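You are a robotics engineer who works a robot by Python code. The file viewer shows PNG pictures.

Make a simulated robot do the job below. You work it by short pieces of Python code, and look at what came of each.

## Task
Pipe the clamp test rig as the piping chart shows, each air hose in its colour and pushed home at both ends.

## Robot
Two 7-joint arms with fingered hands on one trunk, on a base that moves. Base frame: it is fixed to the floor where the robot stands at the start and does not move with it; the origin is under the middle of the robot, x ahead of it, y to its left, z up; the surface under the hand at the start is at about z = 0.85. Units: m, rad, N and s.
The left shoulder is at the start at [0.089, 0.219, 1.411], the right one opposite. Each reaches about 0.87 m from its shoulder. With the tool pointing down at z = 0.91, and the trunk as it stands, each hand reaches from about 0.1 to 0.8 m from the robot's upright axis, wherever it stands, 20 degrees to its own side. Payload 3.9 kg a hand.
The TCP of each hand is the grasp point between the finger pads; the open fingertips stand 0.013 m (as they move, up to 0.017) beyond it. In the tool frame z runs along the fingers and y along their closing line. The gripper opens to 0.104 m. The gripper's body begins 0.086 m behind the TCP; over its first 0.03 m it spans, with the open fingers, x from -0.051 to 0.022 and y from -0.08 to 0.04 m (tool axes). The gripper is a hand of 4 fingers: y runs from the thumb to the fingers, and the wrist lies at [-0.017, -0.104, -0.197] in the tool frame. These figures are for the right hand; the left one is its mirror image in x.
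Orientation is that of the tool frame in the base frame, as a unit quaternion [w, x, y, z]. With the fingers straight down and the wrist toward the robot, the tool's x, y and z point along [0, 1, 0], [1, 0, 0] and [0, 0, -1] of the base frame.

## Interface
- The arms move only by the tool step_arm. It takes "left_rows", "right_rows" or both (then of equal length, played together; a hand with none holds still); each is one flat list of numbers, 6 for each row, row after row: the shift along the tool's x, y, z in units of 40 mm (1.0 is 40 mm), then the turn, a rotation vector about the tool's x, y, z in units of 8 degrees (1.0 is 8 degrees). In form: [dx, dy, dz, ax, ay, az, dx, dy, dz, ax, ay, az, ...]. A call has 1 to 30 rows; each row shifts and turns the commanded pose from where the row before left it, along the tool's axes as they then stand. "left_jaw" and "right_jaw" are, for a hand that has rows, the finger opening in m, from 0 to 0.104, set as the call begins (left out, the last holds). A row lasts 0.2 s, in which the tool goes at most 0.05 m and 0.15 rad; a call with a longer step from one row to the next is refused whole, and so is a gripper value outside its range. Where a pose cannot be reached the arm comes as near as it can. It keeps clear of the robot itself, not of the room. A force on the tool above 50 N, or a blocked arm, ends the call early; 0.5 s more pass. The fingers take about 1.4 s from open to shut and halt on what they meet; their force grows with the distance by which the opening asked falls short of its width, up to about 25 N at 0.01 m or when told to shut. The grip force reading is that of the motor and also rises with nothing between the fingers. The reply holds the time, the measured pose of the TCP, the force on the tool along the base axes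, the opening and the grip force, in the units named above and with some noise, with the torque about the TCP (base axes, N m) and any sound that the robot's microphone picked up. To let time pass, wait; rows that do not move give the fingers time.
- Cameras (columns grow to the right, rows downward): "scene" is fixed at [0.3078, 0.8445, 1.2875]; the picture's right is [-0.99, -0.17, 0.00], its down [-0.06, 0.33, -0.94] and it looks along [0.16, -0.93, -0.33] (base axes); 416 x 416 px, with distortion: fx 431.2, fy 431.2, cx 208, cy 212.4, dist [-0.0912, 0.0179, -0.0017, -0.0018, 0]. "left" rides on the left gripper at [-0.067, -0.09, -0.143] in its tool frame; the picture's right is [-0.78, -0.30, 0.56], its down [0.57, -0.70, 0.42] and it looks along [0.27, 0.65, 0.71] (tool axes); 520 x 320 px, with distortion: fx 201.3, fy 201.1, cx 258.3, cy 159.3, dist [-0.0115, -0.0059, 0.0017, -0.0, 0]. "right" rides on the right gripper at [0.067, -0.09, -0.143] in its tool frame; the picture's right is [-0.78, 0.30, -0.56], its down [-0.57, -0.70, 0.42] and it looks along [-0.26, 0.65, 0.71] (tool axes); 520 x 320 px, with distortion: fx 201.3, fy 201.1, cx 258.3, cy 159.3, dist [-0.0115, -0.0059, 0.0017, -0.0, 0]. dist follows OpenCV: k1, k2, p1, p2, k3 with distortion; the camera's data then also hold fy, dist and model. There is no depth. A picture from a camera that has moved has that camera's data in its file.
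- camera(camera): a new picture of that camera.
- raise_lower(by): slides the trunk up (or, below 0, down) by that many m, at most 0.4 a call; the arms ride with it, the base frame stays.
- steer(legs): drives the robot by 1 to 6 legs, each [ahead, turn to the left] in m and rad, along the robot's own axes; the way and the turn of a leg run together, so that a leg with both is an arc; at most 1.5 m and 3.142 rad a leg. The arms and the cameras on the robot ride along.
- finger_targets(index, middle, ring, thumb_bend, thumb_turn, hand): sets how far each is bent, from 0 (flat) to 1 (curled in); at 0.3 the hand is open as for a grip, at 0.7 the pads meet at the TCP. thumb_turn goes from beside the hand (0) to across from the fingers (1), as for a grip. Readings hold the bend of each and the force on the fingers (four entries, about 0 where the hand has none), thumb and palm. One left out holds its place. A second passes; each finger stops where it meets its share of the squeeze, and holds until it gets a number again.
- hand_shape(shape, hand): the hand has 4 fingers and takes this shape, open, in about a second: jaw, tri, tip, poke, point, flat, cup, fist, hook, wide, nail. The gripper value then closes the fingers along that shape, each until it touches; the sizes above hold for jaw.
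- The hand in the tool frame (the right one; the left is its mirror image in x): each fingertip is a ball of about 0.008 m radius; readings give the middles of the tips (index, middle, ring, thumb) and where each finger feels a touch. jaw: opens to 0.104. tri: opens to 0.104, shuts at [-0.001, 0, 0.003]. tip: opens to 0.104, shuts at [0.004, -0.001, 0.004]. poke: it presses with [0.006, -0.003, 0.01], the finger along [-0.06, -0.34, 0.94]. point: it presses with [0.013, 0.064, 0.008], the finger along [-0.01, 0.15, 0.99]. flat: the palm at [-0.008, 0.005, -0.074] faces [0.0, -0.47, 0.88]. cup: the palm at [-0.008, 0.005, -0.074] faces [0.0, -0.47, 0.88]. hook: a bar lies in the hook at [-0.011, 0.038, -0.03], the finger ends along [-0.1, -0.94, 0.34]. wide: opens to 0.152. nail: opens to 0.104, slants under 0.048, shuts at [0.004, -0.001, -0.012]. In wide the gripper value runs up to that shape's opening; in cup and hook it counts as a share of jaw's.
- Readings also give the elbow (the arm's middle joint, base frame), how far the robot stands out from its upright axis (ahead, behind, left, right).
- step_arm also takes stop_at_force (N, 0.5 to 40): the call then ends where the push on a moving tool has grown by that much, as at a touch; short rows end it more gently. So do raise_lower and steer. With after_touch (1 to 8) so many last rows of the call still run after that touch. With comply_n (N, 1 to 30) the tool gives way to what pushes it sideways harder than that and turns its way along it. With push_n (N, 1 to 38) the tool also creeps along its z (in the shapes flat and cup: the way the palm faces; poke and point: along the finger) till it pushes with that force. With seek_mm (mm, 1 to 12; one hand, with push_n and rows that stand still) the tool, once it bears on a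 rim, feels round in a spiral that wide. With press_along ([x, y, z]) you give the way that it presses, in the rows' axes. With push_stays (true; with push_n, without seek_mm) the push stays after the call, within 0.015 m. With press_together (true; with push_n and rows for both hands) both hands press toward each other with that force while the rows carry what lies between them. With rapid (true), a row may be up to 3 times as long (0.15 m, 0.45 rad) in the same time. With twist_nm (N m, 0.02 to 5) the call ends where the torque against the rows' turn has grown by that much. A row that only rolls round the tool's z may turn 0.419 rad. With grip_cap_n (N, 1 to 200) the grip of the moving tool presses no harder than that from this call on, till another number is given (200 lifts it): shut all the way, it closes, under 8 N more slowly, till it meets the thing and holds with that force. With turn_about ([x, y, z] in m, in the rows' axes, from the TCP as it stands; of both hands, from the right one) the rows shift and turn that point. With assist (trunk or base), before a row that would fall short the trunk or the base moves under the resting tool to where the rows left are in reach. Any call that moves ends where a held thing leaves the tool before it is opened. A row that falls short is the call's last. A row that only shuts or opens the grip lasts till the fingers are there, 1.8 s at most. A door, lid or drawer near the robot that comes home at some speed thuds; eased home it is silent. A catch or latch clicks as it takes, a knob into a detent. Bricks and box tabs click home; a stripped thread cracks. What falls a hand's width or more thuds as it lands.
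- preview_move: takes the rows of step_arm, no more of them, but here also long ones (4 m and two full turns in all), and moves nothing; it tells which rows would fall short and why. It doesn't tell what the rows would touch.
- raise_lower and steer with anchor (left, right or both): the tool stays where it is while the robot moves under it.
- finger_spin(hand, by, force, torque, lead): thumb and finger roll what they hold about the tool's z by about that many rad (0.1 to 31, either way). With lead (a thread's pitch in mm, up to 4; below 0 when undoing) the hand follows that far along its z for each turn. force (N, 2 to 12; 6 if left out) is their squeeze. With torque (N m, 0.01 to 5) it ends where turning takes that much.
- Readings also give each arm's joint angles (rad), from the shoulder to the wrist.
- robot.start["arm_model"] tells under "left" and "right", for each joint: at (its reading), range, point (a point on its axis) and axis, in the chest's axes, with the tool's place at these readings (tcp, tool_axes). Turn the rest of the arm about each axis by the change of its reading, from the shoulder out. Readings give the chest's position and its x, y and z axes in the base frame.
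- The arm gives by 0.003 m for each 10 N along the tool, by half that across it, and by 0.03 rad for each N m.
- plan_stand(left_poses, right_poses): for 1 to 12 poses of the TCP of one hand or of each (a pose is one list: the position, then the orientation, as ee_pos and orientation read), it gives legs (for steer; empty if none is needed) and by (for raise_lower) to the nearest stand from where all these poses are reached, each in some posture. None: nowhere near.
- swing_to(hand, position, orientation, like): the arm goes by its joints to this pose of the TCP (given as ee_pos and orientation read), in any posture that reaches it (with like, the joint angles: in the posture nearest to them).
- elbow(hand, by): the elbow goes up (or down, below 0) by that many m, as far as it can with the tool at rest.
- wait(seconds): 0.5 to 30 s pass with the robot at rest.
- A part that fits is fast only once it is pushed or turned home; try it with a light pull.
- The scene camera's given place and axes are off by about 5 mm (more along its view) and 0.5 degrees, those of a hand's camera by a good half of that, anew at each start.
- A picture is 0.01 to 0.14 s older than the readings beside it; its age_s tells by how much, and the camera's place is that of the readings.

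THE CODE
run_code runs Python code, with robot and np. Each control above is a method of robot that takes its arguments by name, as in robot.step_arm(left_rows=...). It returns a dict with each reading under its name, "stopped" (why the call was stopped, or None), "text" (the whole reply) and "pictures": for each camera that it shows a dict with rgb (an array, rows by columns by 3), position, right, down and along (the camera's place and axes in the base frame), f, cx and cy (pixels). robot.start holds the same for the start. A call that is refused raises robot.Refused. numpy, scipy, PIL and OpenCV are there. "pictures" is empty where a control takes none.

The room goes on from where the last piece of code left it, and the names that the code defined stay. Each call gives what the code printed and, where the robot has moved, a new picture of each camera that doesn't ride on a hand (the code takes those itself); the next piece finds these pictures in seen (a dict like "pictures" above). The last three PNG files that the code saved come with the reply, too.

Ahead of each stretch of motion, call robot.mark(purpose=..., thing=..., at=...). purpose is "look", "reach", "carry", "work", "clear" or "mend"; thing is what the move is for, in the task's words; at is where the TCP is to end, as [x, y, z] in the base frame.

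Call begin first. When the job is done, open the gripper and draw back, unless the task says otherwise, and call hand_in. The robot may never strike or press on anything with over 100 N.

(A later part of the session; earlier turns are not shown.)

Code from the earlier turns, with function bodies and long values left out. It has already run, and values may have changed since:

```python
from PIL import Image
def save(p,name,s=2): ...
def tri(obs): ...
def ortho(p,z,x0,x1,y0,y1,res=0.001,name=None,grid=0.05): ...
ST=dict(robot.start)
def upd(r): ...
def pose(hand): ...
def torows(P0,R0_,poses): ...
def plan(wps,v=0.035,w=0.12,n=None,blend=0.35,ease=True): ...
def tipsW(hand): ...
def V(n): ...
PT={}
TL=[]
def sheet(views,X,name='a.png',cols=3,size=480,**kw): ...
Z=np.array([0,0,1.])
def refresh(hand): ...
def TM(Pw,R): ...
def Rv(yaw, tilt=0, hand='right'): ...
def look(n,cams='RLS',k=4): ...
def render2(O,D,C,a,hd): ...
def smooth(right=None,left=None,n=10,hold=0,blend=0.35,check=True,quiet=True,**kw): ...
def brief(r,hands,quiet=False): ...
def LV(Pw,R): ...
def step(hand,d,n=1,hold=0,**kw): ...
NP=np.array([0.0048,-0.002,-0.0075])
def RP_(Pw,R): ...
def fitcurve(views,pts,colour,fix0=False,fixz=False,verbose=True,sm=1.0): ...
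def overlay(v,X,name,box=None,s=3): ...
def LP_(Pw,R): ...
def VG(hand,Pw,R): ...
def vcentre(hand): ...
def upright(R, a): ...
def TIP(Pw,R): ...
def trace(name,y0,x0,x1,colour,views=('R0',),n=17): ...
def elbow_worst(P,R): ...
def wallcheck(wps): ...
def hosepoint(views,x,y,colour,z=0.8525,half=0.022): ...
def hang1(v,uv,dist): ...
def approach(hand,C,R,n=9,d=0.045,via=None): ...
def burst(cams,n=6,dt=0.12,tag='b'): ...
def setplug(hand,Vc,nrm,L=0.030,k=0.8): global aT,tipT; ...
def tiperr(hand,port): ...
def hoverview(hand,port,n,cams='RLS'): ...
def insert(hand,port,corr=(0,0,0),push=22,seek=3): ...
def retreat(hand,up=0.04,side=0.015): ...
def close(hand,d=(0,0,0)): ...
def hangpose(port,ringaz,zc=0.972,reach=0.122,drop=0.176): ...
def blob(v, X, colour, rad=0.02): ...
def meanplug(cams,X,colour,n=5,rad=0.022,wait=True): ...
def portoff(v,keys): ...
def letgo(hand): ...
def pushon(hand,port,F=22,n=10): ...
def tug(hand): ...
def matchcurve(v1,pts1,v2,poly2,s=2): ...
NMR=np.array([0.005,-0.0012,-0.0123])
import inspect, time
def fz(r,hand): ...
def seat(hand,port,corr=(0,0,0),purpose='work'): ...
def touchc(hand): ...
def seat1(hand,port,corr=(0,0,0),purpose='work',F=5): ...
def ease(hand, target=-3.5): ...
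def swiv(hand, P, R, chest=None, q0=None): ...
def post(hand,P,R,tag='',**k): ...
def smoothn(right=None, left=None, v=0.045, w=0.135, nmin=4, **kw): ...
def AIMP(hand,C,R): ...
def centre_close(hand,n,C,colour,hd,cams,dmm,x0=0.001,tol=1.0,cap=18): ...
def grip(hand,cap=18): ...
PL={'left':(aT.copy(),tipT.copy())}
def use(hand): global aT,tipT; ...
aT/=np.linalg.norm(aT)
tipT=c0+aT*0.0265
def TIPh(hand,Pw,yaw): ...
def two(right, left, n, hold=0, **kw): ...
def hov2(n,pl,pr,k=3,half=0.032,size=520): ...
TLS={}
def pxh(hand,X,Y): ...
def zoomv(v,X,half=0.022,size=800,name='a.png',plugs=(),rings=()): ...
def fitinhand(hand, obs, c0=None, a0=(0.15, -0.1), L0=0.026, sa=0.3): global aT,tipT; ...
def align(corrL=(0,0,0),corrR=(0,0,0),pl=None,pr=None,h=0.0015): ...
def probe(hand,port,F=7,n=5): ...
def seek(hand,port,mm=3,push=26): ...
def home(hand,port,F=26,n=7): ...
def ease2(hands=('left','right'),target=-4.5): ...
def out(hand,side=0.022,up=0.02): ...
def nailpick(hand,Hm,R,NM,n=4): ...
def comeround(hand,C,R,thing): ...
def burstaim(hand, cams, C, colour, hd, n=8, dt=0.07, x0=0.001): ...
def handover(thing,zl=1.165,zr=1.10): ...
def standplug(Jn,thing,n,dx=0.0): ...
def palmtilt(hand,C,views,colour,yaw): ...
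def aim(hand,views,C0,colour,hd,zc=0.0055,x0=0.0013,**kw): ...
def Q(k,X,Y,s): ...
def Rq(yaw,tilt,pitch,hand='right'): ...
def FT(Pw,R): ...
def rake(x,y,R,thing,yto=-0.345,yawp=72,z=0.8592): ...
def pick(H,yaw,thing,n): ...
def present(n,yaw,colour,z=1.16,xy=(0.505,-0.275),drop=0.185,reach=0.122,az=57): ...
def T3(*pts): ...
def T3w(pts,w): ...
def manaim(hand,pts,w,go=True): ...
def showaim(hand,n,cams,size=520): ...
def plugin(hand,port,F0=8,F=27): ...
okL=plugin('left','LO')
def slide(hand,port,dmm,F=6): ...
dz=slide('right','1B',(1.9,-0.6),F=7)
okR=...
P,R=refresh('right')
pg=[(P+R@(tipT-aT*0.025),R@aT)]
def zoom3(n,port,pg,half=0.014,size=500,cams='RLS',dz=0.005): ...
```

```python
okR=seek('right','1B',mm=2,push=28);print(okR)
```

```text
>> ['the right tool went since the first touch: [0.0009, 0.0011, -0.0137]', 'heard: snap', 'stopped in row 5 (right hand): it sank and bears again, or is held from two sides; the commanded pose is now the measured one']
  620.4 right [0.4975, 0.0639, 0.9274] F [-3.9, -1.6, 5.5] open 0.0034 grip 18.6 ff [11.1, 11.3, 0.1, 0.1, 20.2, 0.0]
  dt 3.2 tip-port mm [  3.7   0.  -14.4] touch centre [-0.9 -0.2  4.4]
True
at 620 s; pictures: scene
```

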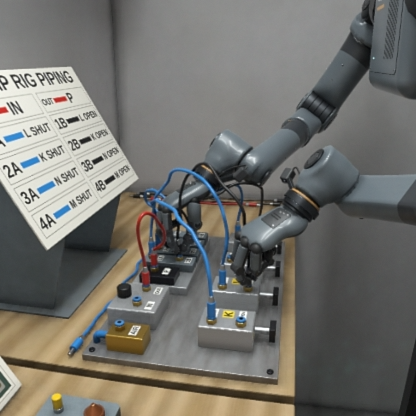

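```python
ok=ease2();print(ok);assert ok
robot.mark(purpose='clear',thing='black hose 1B to L OPEN',at=[0.50,0.0,1.15])
r=upd(robot.step_arm(left_rows=[0]*6,right_rows=[0]*6,left_jaw=0.026,right_jaw=0.026));brief(r,('left','right'))
look(133,'RL',2);sheet([('R133',PT['1B']+Z*0.02),('L133',PT['LO']+Z*0.02)],None,size=400,half=0.035,gain=1.5,plugs=[(PT['1B']+Z*0.0125,-Z),(PT['LO']+Z*0.0125,-Z)])
HB=np.array([[-0.051,0.04,-0.04],[-0.051,0.045,-0.086],[-0.051,-0.01,-0.055],[-0.051,-0.06,-0.115],[0.02,0.068,-0.04],[-0.005,-0.069,0.005],[0.09,-0.09,-0.143]])
for x,y in((0.497,-0.4555),(0.587,-0.458),(0.54,-0.474),(0.54,-0.508)):
  for yaw,tl,pi in((-10,15,22),(-10,30,30),(-25,30,25),(-40,25,20),(-60,20,15)):
    R=Rq(yaw,tl,pi);P=FT([x,y,0.859],R)[0];B=P+HB@R.T;print((x,y),(yaw,tl,pi),np.round(elbow_worst(P,R),3),'hand y',B[:,1].min().round(3),'z',B[:,2].min().round(3))
Kn,e=tri([(V('R104'),np.array([327,215])/2-0.25),(V('S121'),np.array([123.5,286]))]);print('knob top',Kn,e)
```

```text
left up 3.8 F -2.1 z 0.9298
   right up 4.2 F 1.0 z 0.9277
   left up 1.4 F -4.4 z 0.9301
   right up 3.9 F -3.3 z 0.9266
True
  624.5 left [0.3448, 0.1689, 0.93] F [-1.1, 0.0, -0.1] open 0.0278 grip 0.1 ff [0.0, 0.0, 0.0, 0.0, 0.0, 0.0]
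  624.5 right [0.4967, 0.063, 0.9269] F [0.0, 1.3, 1.1] open 0.0279 grip 0.1 ff [0.1, 0.0, 0.0, 0.1, 0.0, 0.0]
(0.497, -0.4555) (-10, 15, 22) [-0.484 -0.407  0.501] hand y -0.503 z 0.892
(0.497, -0.4555) (-10, 30, 30) [-0.453 -0.348  0.523] hand y -0.487 z 0.883
(0.497, -0.4555) (-25, 30, 25) [-0.445 -0.339  0.529] hand y -0.484 z 0.885
(0.497, -0.4555) (-40, 25, 20) [-0.447 -0.343  0.529] hand y -0.483 z 0.889
(0.497, -0.4555) (-60, 20, 15) [-0.441 -0.338  0.535] hand y -0.479 z 0.893
(0.587, -0.458) (-10, 15, 22) [-0.441 -0.409  0.569] hand y -0.506 z 0.892
(0.587, -0.458) (-10, 30, 30) [-0.39  -0.35   0.596] hand y -0.49 z 0.883
(0.587, -0.458) (-25, 30, 25) [-0.378 -0.341  0.602] hand y -0.487 z 0.885
(0.587, -0.458) (-40, 25, 20) [-0.381 -0.345  0.601] hand y -0.485 z 0.889
(0.587, -0.458) (-60, 20, 15) [-0.369 -0.341  0.609] hand y -0.481 z 0.893
(0.54, -0.474) (-10, 15, 22) [-0.468 -0.425  0.539] hand y -0.522 z 0.892
(0.54, -0.474) (-10, 30, 30) [-0.431 -0.366  0.561] hand y -0.506 z 0.883
(0.54, -0.474) (-25, 30, 25) [-0.423 -0.357  0.567] hand y -0.503 z 0.885
(0.54, -0.474) (-40, 25, 20) [-0.425 -0.361  0.567] hand y -0.501 z 0.889
(0.54, -0.474) (-60, 20, 15) [-0.417 -0.357  0.574] hand y -0.497 z 0.893
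(0.54, -0.508) (-10, 15, 22) [-0.47  -0.459  0.553] hand y -0.556 z 0.892
(0.54, -0.508) (-10, 30, 30) [-0.436 -0.4    0.571] hand y -0.54 z 0.883
(0.54, -0.508) (-25, 30, 25) [-0.427 -0.391  0.577] hand y -0.537 z 0.885
(0.54, -0.508) (-40, 25, 20) [-0.429 -0.395  0.576] hand y -0.535 z 0.889
(0.54, -0.508) (-60, 20, 15) [-0.421 -0.391  0.583] hand y -0.531 z 0.893
knob top [0.5581 0.2165 0.9165] [array([-0.1,  0.1]), array([-0.1, -0. ])]
at 625 s; pictures: scene, a.png
```

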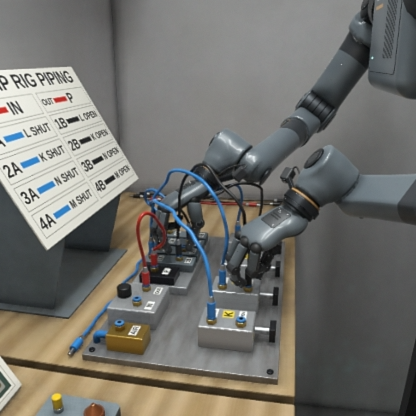

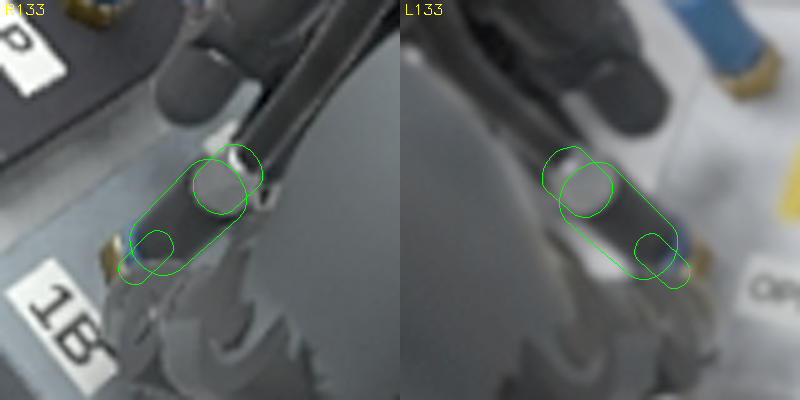

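```python
Rk=Rq(-10,30,30);hov=FT([0.497,-0.4555,0.892],Rk)
wr=[out('right',0.008,0.03),VG('right',[0.485,0.03,1.09],Rq(22,-6,6)),VG('right',[0.545,-0.09,1.155],Rq(12,10,16)),VG('right',[0.555,-0.27,1.03],Rq(0,24,27)),hov]
wl=[out('left',0.025,0.022),VG('left',[0.345,0.225,1.02],Rv(5,-10,'left')),VG('left',[0.43,0.235,1.12],Rv(-28,-6,'left')),VG('left',[0.48,0.16,1.175],Rv(-30,-5,'left')),VG('left',[0.50,0.06,1.175],Rv(-24,-5,'left'))]
robot.mark(purpose='reach',thing='red hose for AIR to IN, to draw it from the wall',at=[float(x) for x in hov[0]])
r=two(wr,wl,30,dur=[0.5,1.1,1.0,1.3,1.4],dry=True)
```

```text
right max step 0.04 0.09
   worst elbow -0.464
   left max step 0.033 0.156
   plug distance [0.18 0.21 0.23 0.25 0.3  0.37 0.42 0.47 0.52 0.56]
every row is in reach
left fingertips at the last pose, as now bent (base frame): [[0.515, 0.043, 1.177], [0.523, 0.061, 1.177], [0.507, 0.094, 1.232], [0.479, 0.068, 1.177]]
right fingertips at the last pose, as now bent (base frame): [[0.472, -0.443, 0.901], [0.469, -0.46, 0.911], [0.476, -0.447, 0.976], [0.436, -0.433, 0.926]]
at 625 s; pictures: scene
```

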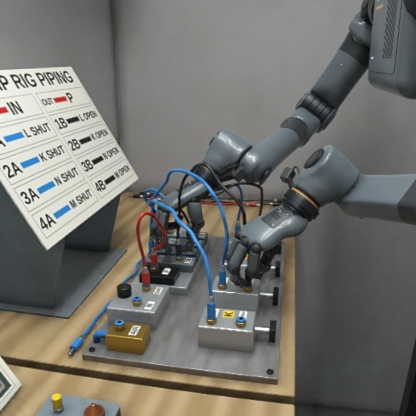

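```python
import inspect
wl[1]=(wl[1][0],Rv(12,-10,'left')); wl[2]=(wl[2][0],Rv(-16,-6,'left'));wl[3]=(wl[3][0],Rv(-27,-5,'left'))
print(np.round(wl[1][1],2))
robot.mark(purpose='clear',thing='black hose 1B to L OPEN',at=[float(x) for x in wr[-1][0]])
two(wr,wl,30,dur=[0.5,1.1,1.0,1.3,1.4],left_jaw=0.032,dry=True)
```

```text
[[-0.2   0.98  0.04]
 [ 0.96  0.21 -0.17]
 [-0.17  0.   -0.98]]
   right max step 0.04 0.09
   worst elbow -0.464
   left max step 0.033 0.123
   plug distance [0.18 0.21 0.23 0.25 0.3  0.37 0.42 0.47 0.52 0.56]
left hand would fall short: row 12 (row 12: joint 3, 4 at its end (1 is at the shoulder); short by 0.011 m and 0.035 rad; another posture of the arm reaches the last pose; with assist the robot looks for a place from which the rows are in reach)
left fingertips at the last pose, as now bent (base frame): [[0.515, 0.043, 1.178], [0.523, 0.061, 1.177], [0.507, 0.094, 1.232], [0.479, 0.069, 1.178]]
right fingertips at the last pose, as now bent (base frame): [[0.472, -0.443, 0.901], [0.469, -0.46, 0.911], [0.476, -0.447, 0.976], [0.436, -0.433, 0.926]]
at 625 s; pictures: scene
```

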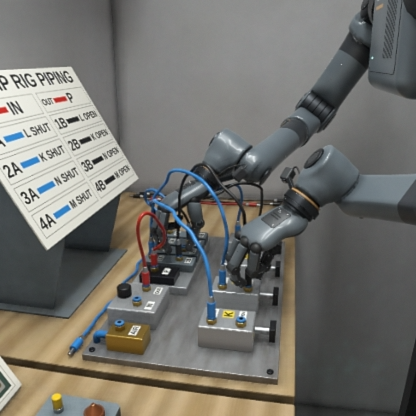

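```python
wl[1]=(np.array([0.353,0.223,1.022]),Rv(5,-10,'left')); wl[2]=(np.array([0.437,0.2336,1.122]),Rv(-22,-6,'left'));wl[3]=(wl[3][0],Rv(-29,-5,'left'))
two(wr,wl,30,dur=[0.5,1.2,1.05,1.3,1.4],left_jaw=0.032,dry=True)
```

```text
right max step 0.041 0.089
   worst elbow -0.464
   left max step 0.032 0.145
   plug distance [0.18 0.21 0.23 0.24 0.29 0.36 0.41 0.47 0.52 0.56]
every row is in reach
left fingertips at the last pose, as now bent (base frame): [[0.515, 0.043, 1.178], [0.523, 0.061, 1.177], [0.507, 0.094, 1.232], [0.479, 0.069, 1.178]]
right fingertips at the last pose, as now bent (base frame): [[0.472, -0.443, 0.901], [0.469, -0.46, 0.911], [0.476, -0.447, 0.976], [0.436, -0.433, 0.925]]
at 625 s; pictures: scene
```

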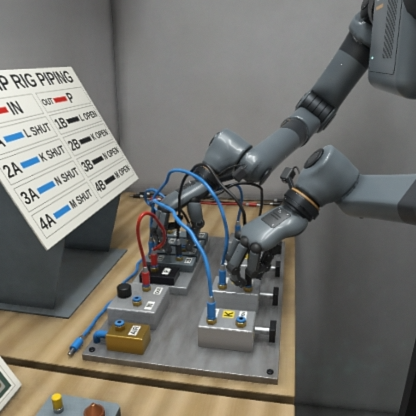

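```python
r=two(wr,wl,30,dur=[0.5,1.2,1.05,1.3,1.4],left_jaw=0.032)
r=upd(robot.hand_shape(shape='nail',hand='right'));brief(r,('right',))
look(134,'RLS',2);print(tipsW('right'),ST['stands out'])
ortho(V('R134'),0.8525,0.28,0.78,-0.55,-0.25,res=0.0006,name='a.png');save('R134','b.png') if False else Image.fromarray(V('R134')['rgb']).resize((1040,640),Image.BICUBIC).save('b.png')
Image.fromarray(V('L134')['rgb']).resize((1040,640),Image.BICUBIC).save('c.png')
```

```text
right max step 0.041 0.089
   worst elbow -0.464
   left max step 0.032 0.145
   plug distance [0.18 0.21 0.23 0.24 0.29 0.36 0.41 0.47 0.52 0.56]
  ELBOW near wall 0.532
  631.1 right [0.4566, -0.4417, 0.9177] F [0.5, -0.1, 1.0] open 0.0271 grip 0.0 ff [0.0, 0.1, 0.0, 0.0, 0.0, 0.0]
  631.1 left [0.4995, 0.0593, 1.1803] F [0.4, 0.7, 0.8] open 0.0327 grip 0.1 ff [0.1, 0.0, 0.1, 0.0, 0.0, 0.0]
   err right [ 6.4  1.8 -6.8]
   err left [0.8 0.3 2.3]
  ELBOW near wall 0.533
  632.0 right [0.4557, -0.4412, 0.9166] F [0.3, 0.1, 0.2] open 0.0899 grip 0.1 ff [0.0, 0.0, 0.0, 0.1, 0.0, 0.0]
[[ 0.5043 -0.4538  0.883 ]
 [ 0.4735 -0.4354  0.9552]
 [ 0.4759 -0.4465  0.9757]
 [ 0.4067 -0.4194  0.9411]] [0.566, 0.235, 0.512, 0.533]
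at 632 s; pictures: scene, a.png, b.png, c.png
```

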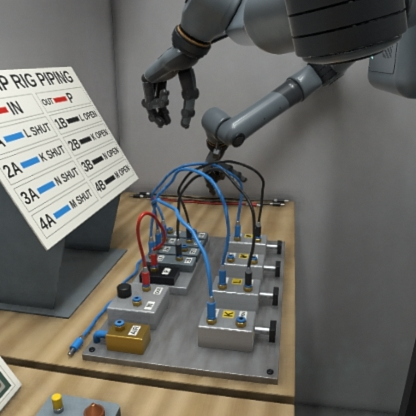

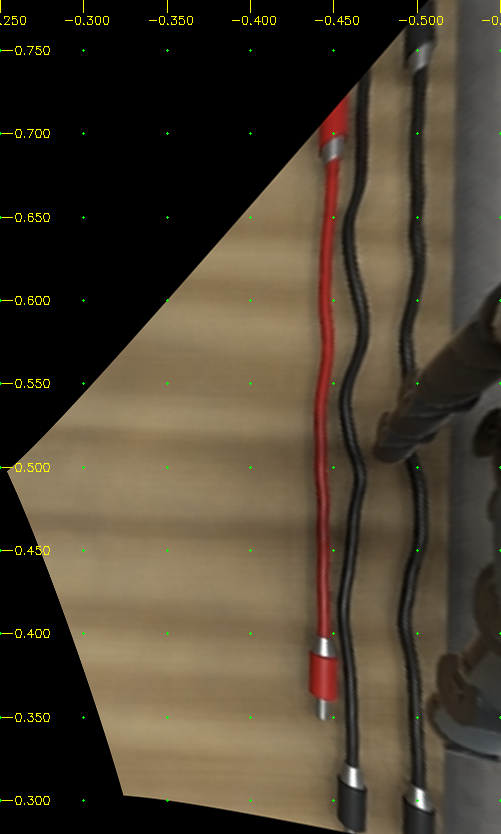

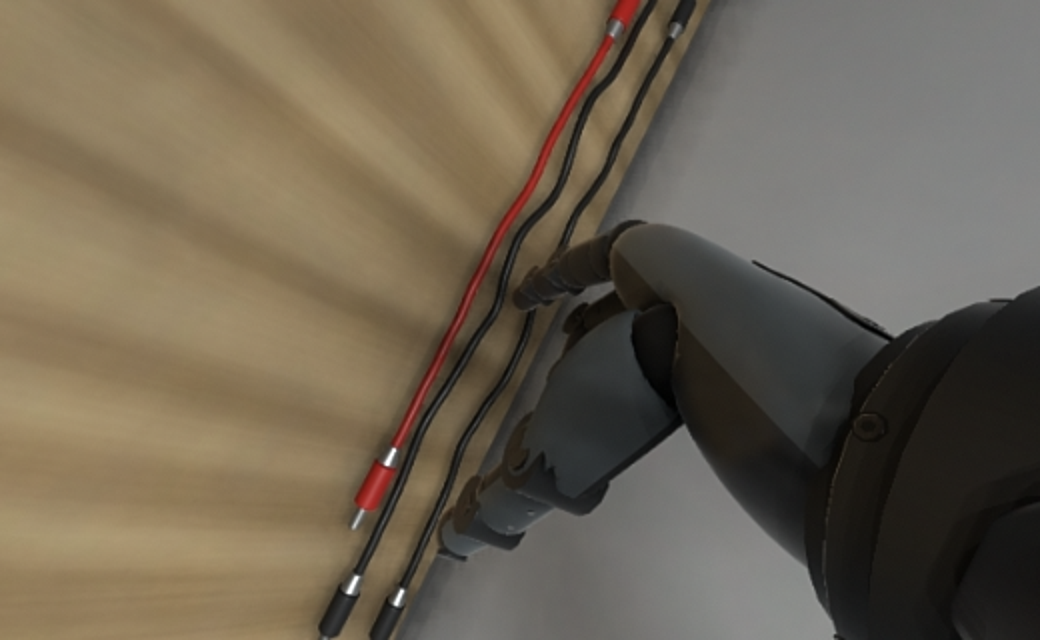

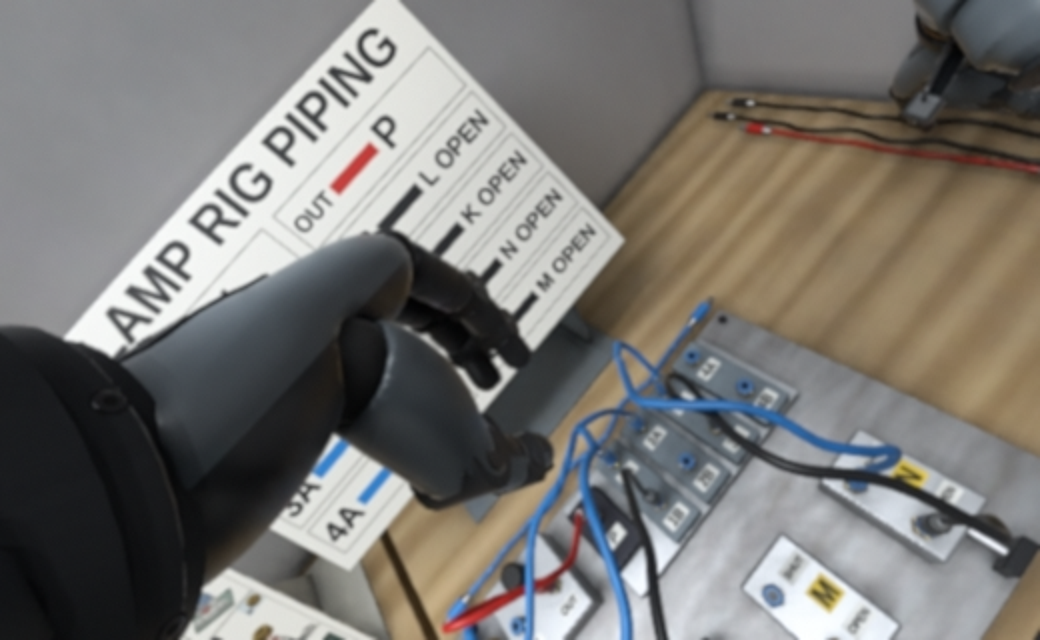

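```python
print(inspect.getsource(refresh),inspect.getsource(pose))
thing='red hose AIR to IN'
rake(0.499,-0.4535,Rk,thing)
look(135,'RL',2)
ortho(V('R135'),0.8525,0.30,0.76,-0.52,-0.22,res=0.0006,name='a.png');Image.fromarray(V('R135')['rgb']).resize((1040,640),Image.BICUBIC).save('b.png')
```

```text
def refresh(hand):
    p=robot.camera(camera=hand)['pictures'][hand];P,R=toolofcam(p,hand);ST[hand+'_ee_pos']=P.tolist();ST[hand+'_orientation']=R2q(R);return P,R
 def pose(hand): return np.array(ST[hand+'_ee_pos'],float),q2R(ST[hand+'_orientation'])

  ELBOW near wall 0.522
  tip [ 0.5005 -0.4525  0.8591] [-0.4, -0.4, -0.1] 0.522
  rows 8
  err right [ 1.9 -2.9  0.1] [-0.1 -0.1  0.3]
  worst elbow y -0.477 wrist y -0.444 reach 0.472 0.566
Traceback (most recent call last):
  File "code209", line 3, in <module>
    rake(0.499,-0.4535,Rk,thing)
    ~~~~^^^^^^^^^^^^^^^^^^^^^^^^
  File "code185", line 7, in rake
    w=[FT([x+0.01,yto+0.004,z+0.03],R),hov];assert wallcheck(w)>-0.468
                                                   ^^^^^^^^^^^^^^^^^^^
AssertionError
at 636 s; pictures: scene
```

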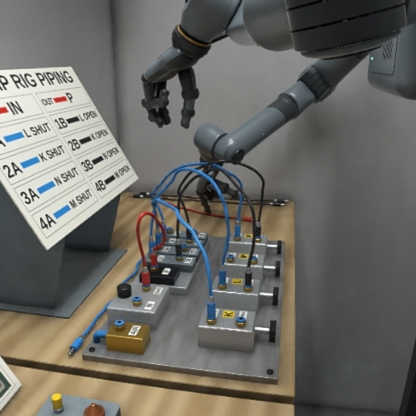

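```python
look(135,'RL',2);print(tipsW('right')[0])
ortho(V('R135'),0.8525,0.30,0.76,-0.52,-0.22,res=0.0006,name='a.png');Image.fromarray(V('R135')['rgb']).resize((1040,640),Image.BICUBIC).save('b.png')
for x,y,yw in[(0.499,-0.339,72),(0.51,-0.339,72),(0.52,-0.339,72),(0.499,-0.32,72),(0.51,-0.32,72),(0.499,-0.339,55),(0.51,-0.335,60),(0.51,-0.31,74),(0.54,-0.339,72)]:
    Rp=Rv(yw);print(x,y,yw,np.round(elbow_worst(np.array([x,y,0.9])-Rp@NMR,Rp),3),np.round(elbow_worst(np.array([x,y,0.8585])-Rp@NMR,Rp),3))
```

```text
[ 0.5025 -0.3472  0.8591]
0.499 -0.339 72 [-0.456 -0.444  0.566] [-0.434 -0.444  0.591]
0.51 -0.339 72 [-0.449 -0.444  0.574] [-0.425 -0.444  0.598]
0.52 -0.339 72 [-0.443 -0.444  0.582] [-0.416 -0.444  0.605]
0.499 -0.32 72 [-0.455 -0.425  0.559] [-0.434 -0.425  0.584]
0.51 -0.32 72 [-0.449 -0.425  0.567] [-0.426 -0.425  0.592]
0.499 -0.339 55 [-0.471 -0.436  0.542] [-0.453 -0.436  0.567]
0.51 -0.335 60 [-0.462 -0.435  0.555] [-0.441 -0.435  0.58 ]
0.51 -0.31 74 [-0.446 -0.415  0.567] [-0.423 -0.415  0.591]
0.54 -0.339 72 [-0.427 -0.444  0.597] [-0.394 -0.444  0.62 ]
at 638 s; pictures: a.png, b.png
```

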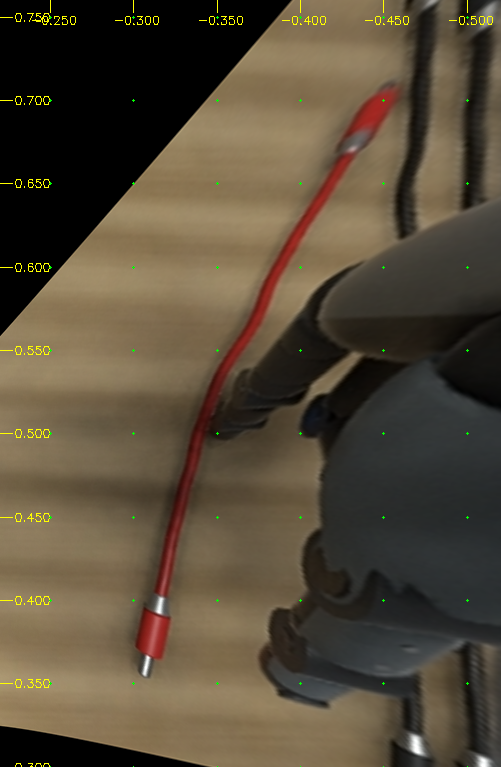

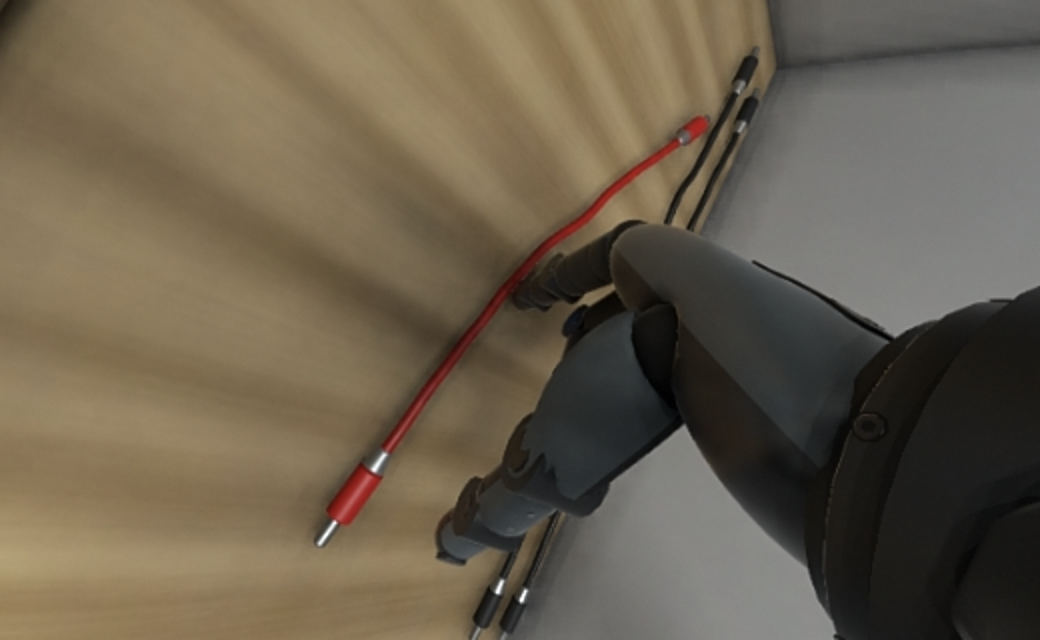

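```python
Rp=Rv(73);hov=(np.array([0.517,-0.343,0.8585+0.038])-Rp@NMR,Rp)
w=[FT([0.525,-0.345,0.887],Rk),hov];print(wallcheck(w))
if wallcheck(w)>-0.468:
    robot.mark(purpose='reach',thing=thing,at=[float(v) for v in hov[0]])
    smoothn(right=w,v=0.035,w=0.14,hold=1);look(136,'RL',2);print(ST['stands out'])
    H,ang=hosepoint(['R136'],0.515,-0.344,'red',half=0.012);print(H,ang)
    ortho(V('R136'),0.8525,0.35,0.73,-0.48,-0.22,res=0.0005,name='a.png')
```

```text
worst elbow y -0.469 wrist y -0.448 reach 0.487 0.584
-0.46941550982519287
  worst elbow y -0.469 wrist y -0.448 reach 0.487 0.584
at 638 s; pictures: none, as the robot has not moved
```

```python
print(ST['right_elbow'] if 'right_elbow' in ST else [k for k in ST if 'elbow' in k],ST['stands out'])
for w in ([FT([0.525,-0.345,0.887],Rk),hov],[FT([0.545,-0.352,0.880],Rk),hov],[FT([0.545,-0.352,0.880],Rk),(np.array([0.54,-0.343,0.895])-Rq(45,10,8)@NMR,Rq(45,10,8)),hov]):
    print(np.round([elbow_worst(*p)[0] for p in [pose('right')]+plan([pose('right')]+w,n=16)],3))
```

```text
[0.2079, -0.417, 1.2279] [0.566, 0.235, 0.512, 0.492]
[-0.422 -0.42  -0.426 -0.435 -0.443 -0.451 -0.457 -0.462 -0.466 -0.468 -0.469 -0.469 -0.467 -0.463 -0.457 -0.448 -0.442]
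[-0.422 -0.417 -0.414 -0.424 -0.433 -0.442 -0.449 -0.455 -0.46  -0.464 -0.465 -0.466 -0.464 -0.461 -0.456 -0.447 -0.442]
[-0.422 -0.417 -0.414 -0.423 -0.432 -0.44  -0.447 -0.453 -0.457 -0.46  -0.462 -0.462 -0.46  -0.458 -0.453 -0.446 -0.442]
at 638 s; pictures: none, as the robot has not moved
```

```python
robot.mark(purpose='reach',thing=thing,at=[float(v) for v in hov[0]])
smoothn(right=w,v=0.035,w=0.14,hold=1);look(136,'RL',2);print(ST['stands out'])
H,ang=hosepoint(['R136'],0.515,-0.344,'red',half=0.012);print(H,ang)
ortho(V('R136'),0.8525,0.35,0.73,-0.48,-0.22,res=0.0005,name='a.png')
```

```text
rows 27
  ELBOW near wall 0.517
[0.577, 0.235, 0.512, 0.517]
[ 0.515  -0.3458  0.8525] -18.928932728315985
at 644 s; pictures: scene, a.png
```

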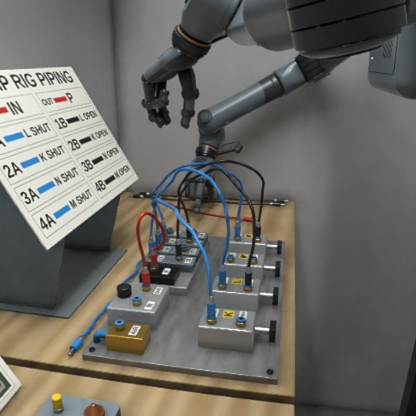

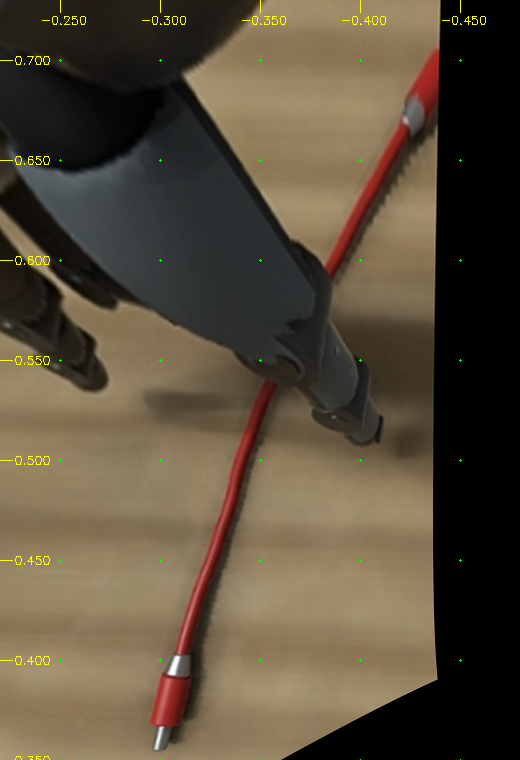

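```python
H,ang=hosepoint(['R136'],0.509,-0.344,'red',half=0.012);print(H,ang)
pick(H,72,thing,137)
```

```text
[ 0.5091 -0.3437  0.8525] -20.22664284365464
  ELBOW near wall 0.506
  648.8 right [0.5141, -0.3424, 0.8472] F [-0.1, -0.3, 0.0] open 0.0141 grip 0.0 ff [0.0, 0.0, 0.0, 0.0, 0.0, 0.0]
  tips [[0.5107, -0.3269, 0.86], [0.5084, -0.3576, 0.8609]] off [0.5 1.4 1.9]
  650.7 right [0.5142, -0.3412, 0.8473] F [1.5, 0.4, 4.9] open 0.0 grip 4.7 ff [0.0, 0.0, 0.1, 0.0, 0.1, 0.0]
  tip gap [0.0075 0.0139 0.0018]
  ELBOW near wall 0.52
  652.0 right [0.5144, -0.3385, 0.8762] F [0.2, 0.4, -0.2] open 0.0 grip 4.9 ff [0.1, 0.0, 0.0, 0.1, 0.1, 0.1]
at 652 s; pictures: scene, a.png
```

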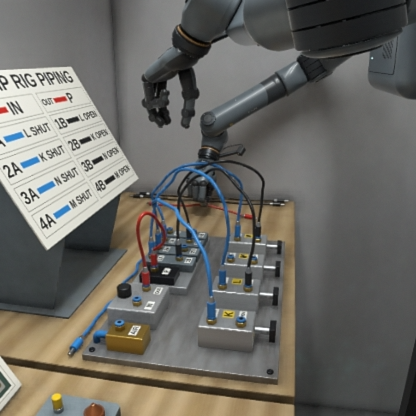

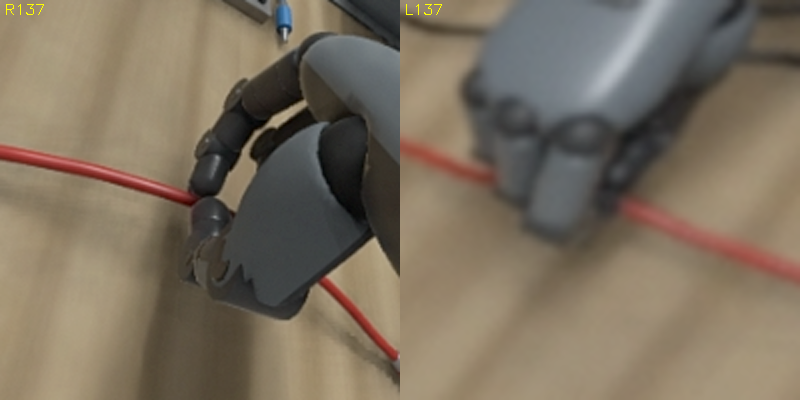

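```python
Ce=present(138,128,'red',z=1.125,drop=0.145,reach=0.118)
print(ST['stands out'])
```

```text
worst elbow y -0.453 wrist y -0.443 reach 0.532 0.579
  rows 23
  ELBOW near wall 0.523
[ 0.571  -0.1752  0.9806]
[0.642, 0.235, 0.352, 0.523]
at 660 s; pictures: scene, a.png
```

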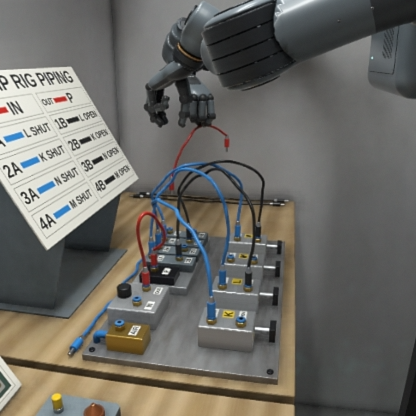

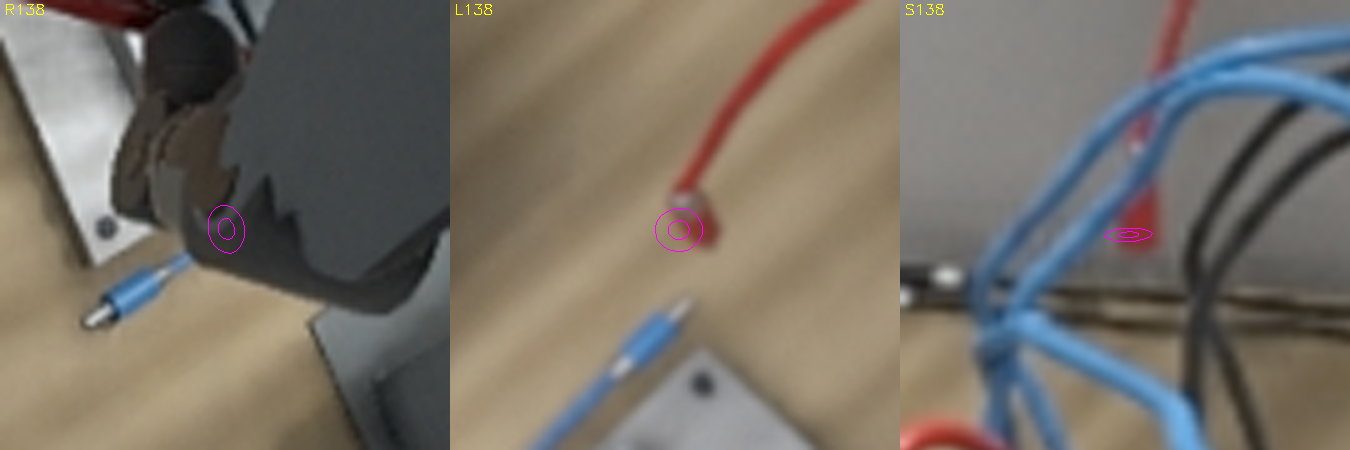

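```python
C=T3((696,218),(1139,210))
sheet(['L138','S138'],C,plugs=[(C,-Z)],size=500,half=0.04,gain=1.3,name='b.png')
P,R=pose('right');print(C-(P+R@NP))
# clearance of the left hand at the grasp to the installed arches is judged from the pictures
RL=Rv(-20,-7,'left')
print(robot.preview_move(left_rows=torows(*pose('left'),plan([pose('left')]+[AIMP('left',C+RL[:,0]*0.036+Z*0.07,RL),AIMP('left',C+RL[:,0]*0.026+Z*0.008,RL),AIMP('left',C,RL)],n=20)))['text'][:300])
```

```text
[ 0.568  -0.1807  0.9871] [array([-0.4, -0.3]), array([0.3, 0.1])]
[ 0.0613  0.0934 -0.1386]
every row is in reach
left fingertips at the last pose, as now bent (base frame): [[0.587, -0.197, 0.99], [0.595, -0.178, 0.987], [0.574, -0.143, 1.043], [0.545, -0.172, 0.99]]
at 661 s; pictures: scene, b.png
```

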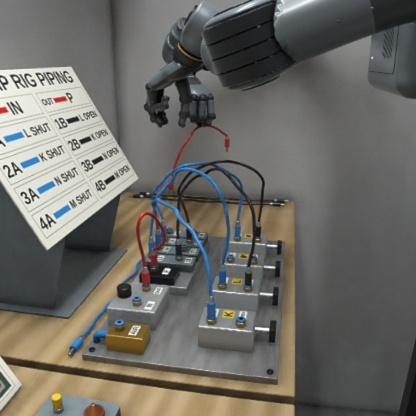

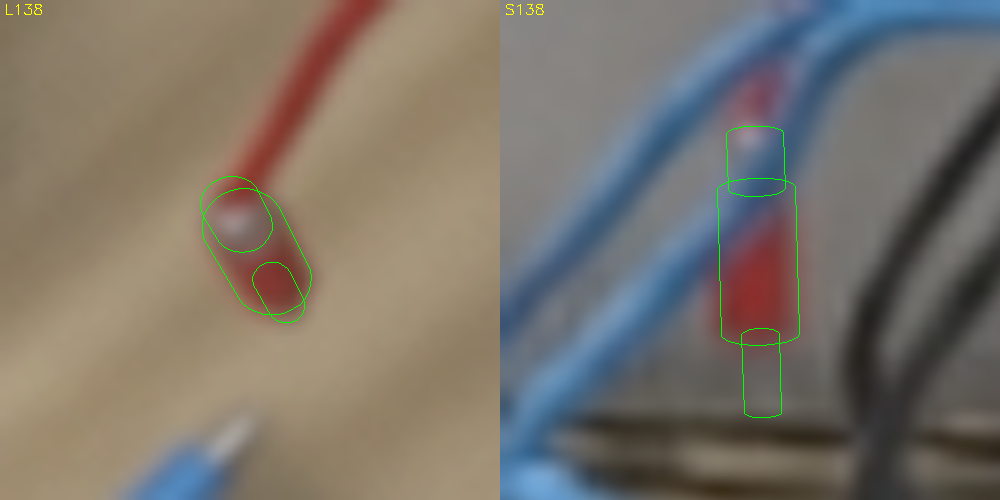

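```python
comeround('left',C,RL,'first plug of the '+thing)
showaim('left',139,'LSR',size=500)
```

```text
rows 12
  ELBOW near wall 0.523
at 664 s; pictures: scene, a.png
```

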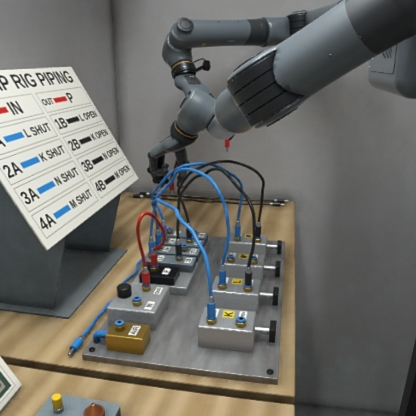

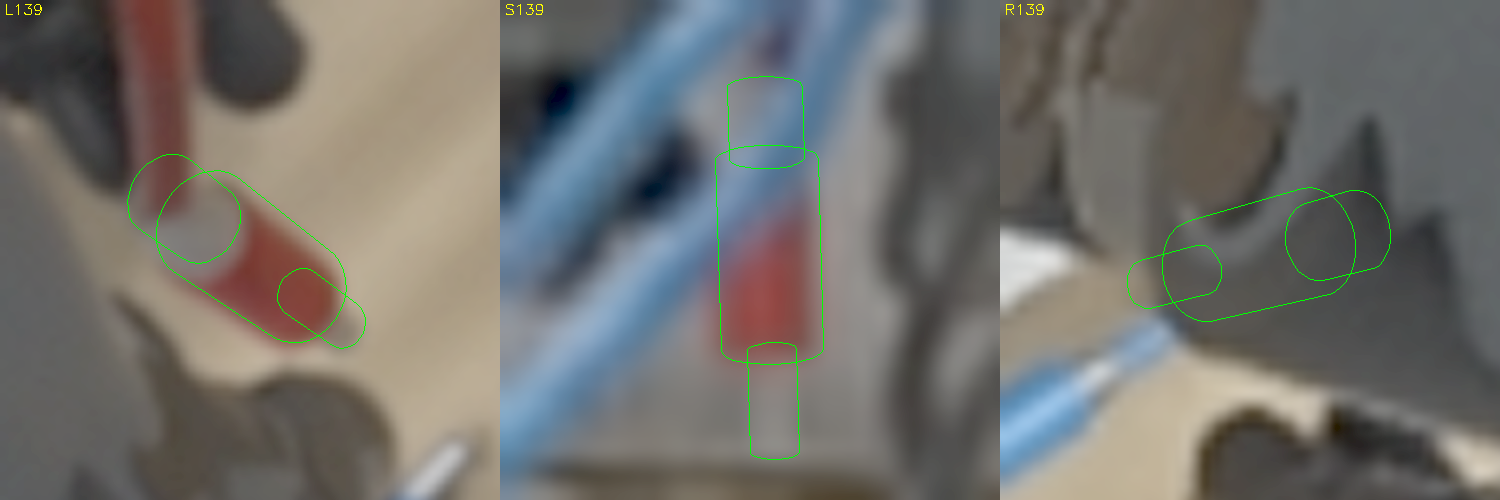

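```python
C,d=manaim('left',[(244,261),(763,253)],[1,0.4]);print(C,d)
```

```text
in hand [2.3 0.8 4.9] shift (tool) [ 1.   0.3 -0.6]
[ 0.5695 -0.18    0.988 ] [0.0006 0.0009 0.0005]
at 665 s; pictures: none, as the robot has not moved
```

```python
step('left',d*0.8,n=1,hold=1);grip('left');print(touchc('left'));showaim('left',140,'LS',size=500)
```

```text
ELBOW near wall 0.522
  665.2 left [0.5695, -0.1807, 0.9928] F [-0.1, -0.1, -0.4] open 0.0327 grip 0.0 ff [0.0, 0.0, 0.0, 0.0, 0.0, 0.0]
  ELBOW near wall 0.522
  667.3 left [0.5694, -0.1808, 0.9929] F [-0.3, -0.8, -0.2] open 0.0049 grip 14.6 ff [6.6, 5.4, 0.0, 0.1, 11.4, 0.1]
  tips [[-0.0077, 0.0097, 0.0047], [0.0113, 0.0096, 0.0043], [-0.0001, -0.0103, 0.0018]] touch [[-0.0042, 0.0057, 0.0024], [0.0072, 0.0054, 0.0047], None, [0.0003, -0.0036, 0.0026]]
[0.0014 0.0027 0.0032]
at 667 s; pictures: scene, a.png
```

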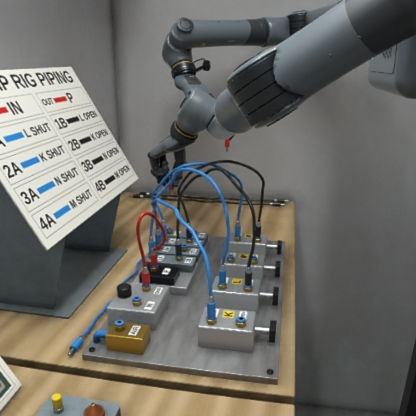

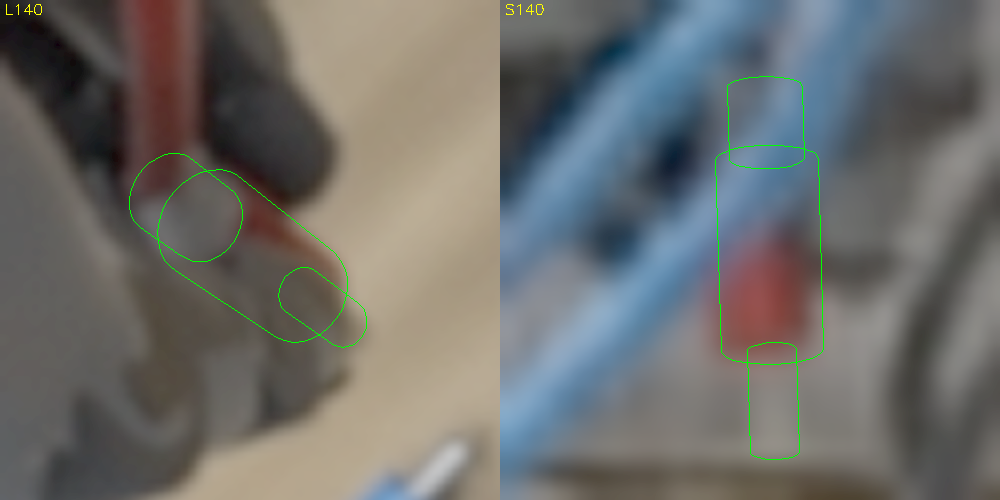

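```python
c0=touchc('left');a=np.array([0.15,-0.08,1]);a/=np.linalg.norm(a);PL['left']=(a,c0+a*0.027)
wl=[VG('left',[0.562,-0.15,1.03],Rv(-19,-4,'left')),VG('left',[0.548,-0.108,1.06],Rv(-20,0,'left'))]
wr=[RP_([0.508,-0.255,1.087],Rv(127,5)),RP_([0.508,-0.230,1.045],Rv(128,10))];assert wallcheck(wr)>-0.463
robot.mark(purpose='carry',thing=thing+', hung from the left hand',at=[float(x) for x in wl[-1][0]])
r=smoothn(right=wr,left=wl,v=0.04,hold=0,quiet=False);assert not r['stopped']
robot.mark(purpose='clear',thing='middle of the '+thing,at=[0.54,-0.32,1.02])
r=upd(robot.step_arm(right_rows=[0]*6,right_jaw=0.022))
wr=[RP_([0.508,-0.266,1.06],Rv(124,5)),RP_([0.54,-0.325,1.02],Rv(98,0))];assert wallcheck(wr)>-0.463
smoothn(right=wr,v=0.04)
r=upd(robot.hand_shape(shape='tri',hand='right'));brief(r,('left',))
time.sleep(1.5);look(141,'RLS',1);Ce=np.array([0.49,-0.245,0.92]);sheet(['R141','L141','S141'],Ce,size=500,half=0.09,gain=1.3,rings=[Ce])
```

```text
worst elbow y -0.446 wrist y -0.339 reach 0.523 0.531
  rows 5
  ELBOW near wall 0.521
  669.1 right [0.5093, -0.2235, 1.0379] F [-0.2, 0.4, 0.5] open 0.0 grip 5.1 ff [0.0, 0.0, 0.1, 0.0, 0.1, 0.1]
  669.1 left [0.5462, -0.1087, 1.0625] F [0.0, 0.9, -1.8] open 0.0046 grip 18.1 ff [8.4, 10.2, 0.1, 0.0, 16.2, 0.1]
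  worst elbow y -0.447 wrist y -0.423 reach 0.523 0.574
  rows 9
  ELBOW near wall 0.519
  ELBOW near wall 0.519
  673.8 left [0.5463, -0.1089, 1.0625] F [-0.3, 0.1, -1.1] open 0.0034 grip 18.6 ff [11.8, 13.6, 0.0, 0.0, 16.6, 0.1]
at 675 s; pictures: scene, a.png
```

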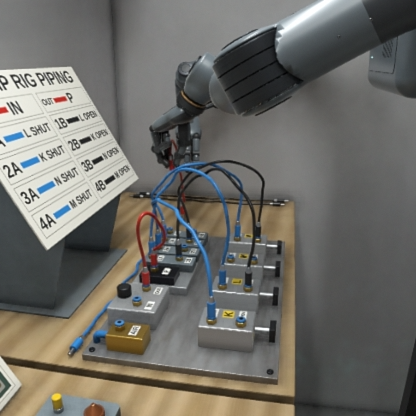

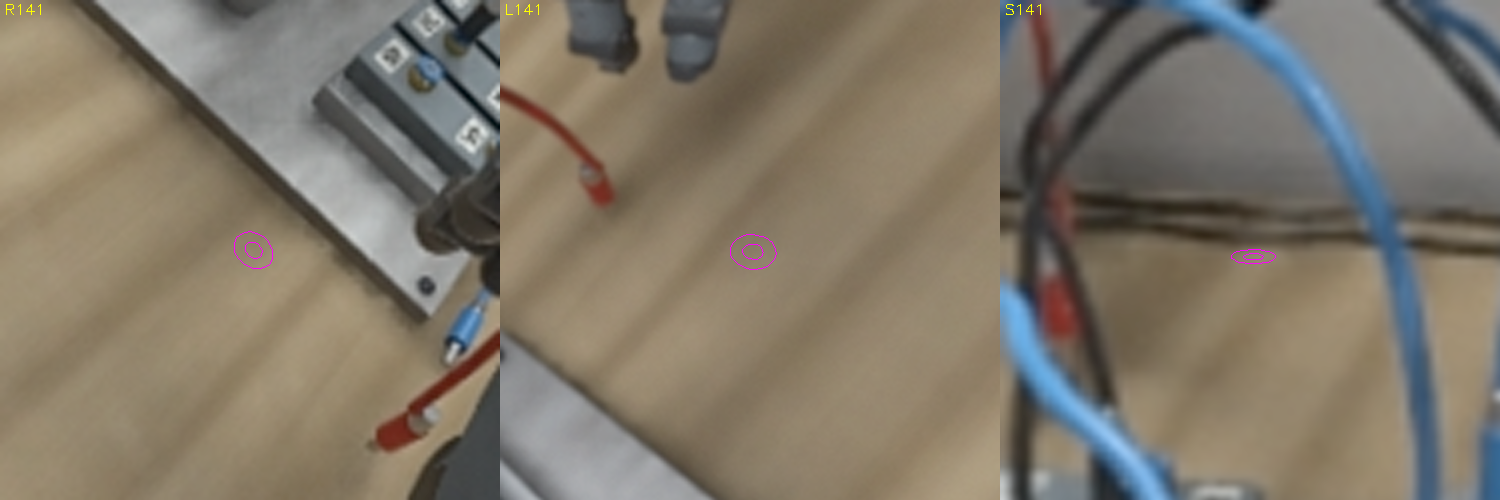

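```python
C2=T3((402,428),(597,189),(1059,308));print(touchc('left'),ST['left_fingertips'],ST['left_touch'])
sheet(['R141','L141','S141'],C2,plugs=[(C2,-Z)],size=500,half=0.04,gain=1.3)
Image.fromarray(np.vstack([V('R141')['rgb'],V('L141')['rgb']])).resize((1040,1280),Image.BICUBIC).save('b.png')
```

```text
[ 0.5677 -0.2486  0.8986] [array([-6.4, -3.8]), array([-0.9, -1.5]), array([-3.3, -0.9])]
[0.0007 0.0034 0.0033] [[-0.008, 0.0099, 0.0042], [0.0113, 0.0096, 0.0043], [0.0302, -0.0053, -0.0634], [-0.0002, -0.0094, 0.002]] [[-0.0031, 0.0087, 0.0027], [0.0067, 0.0057, 0.0046], None, [0.001, -0.0031, 0.0027]]
at 675 s; pictures: a.png, b.png
```

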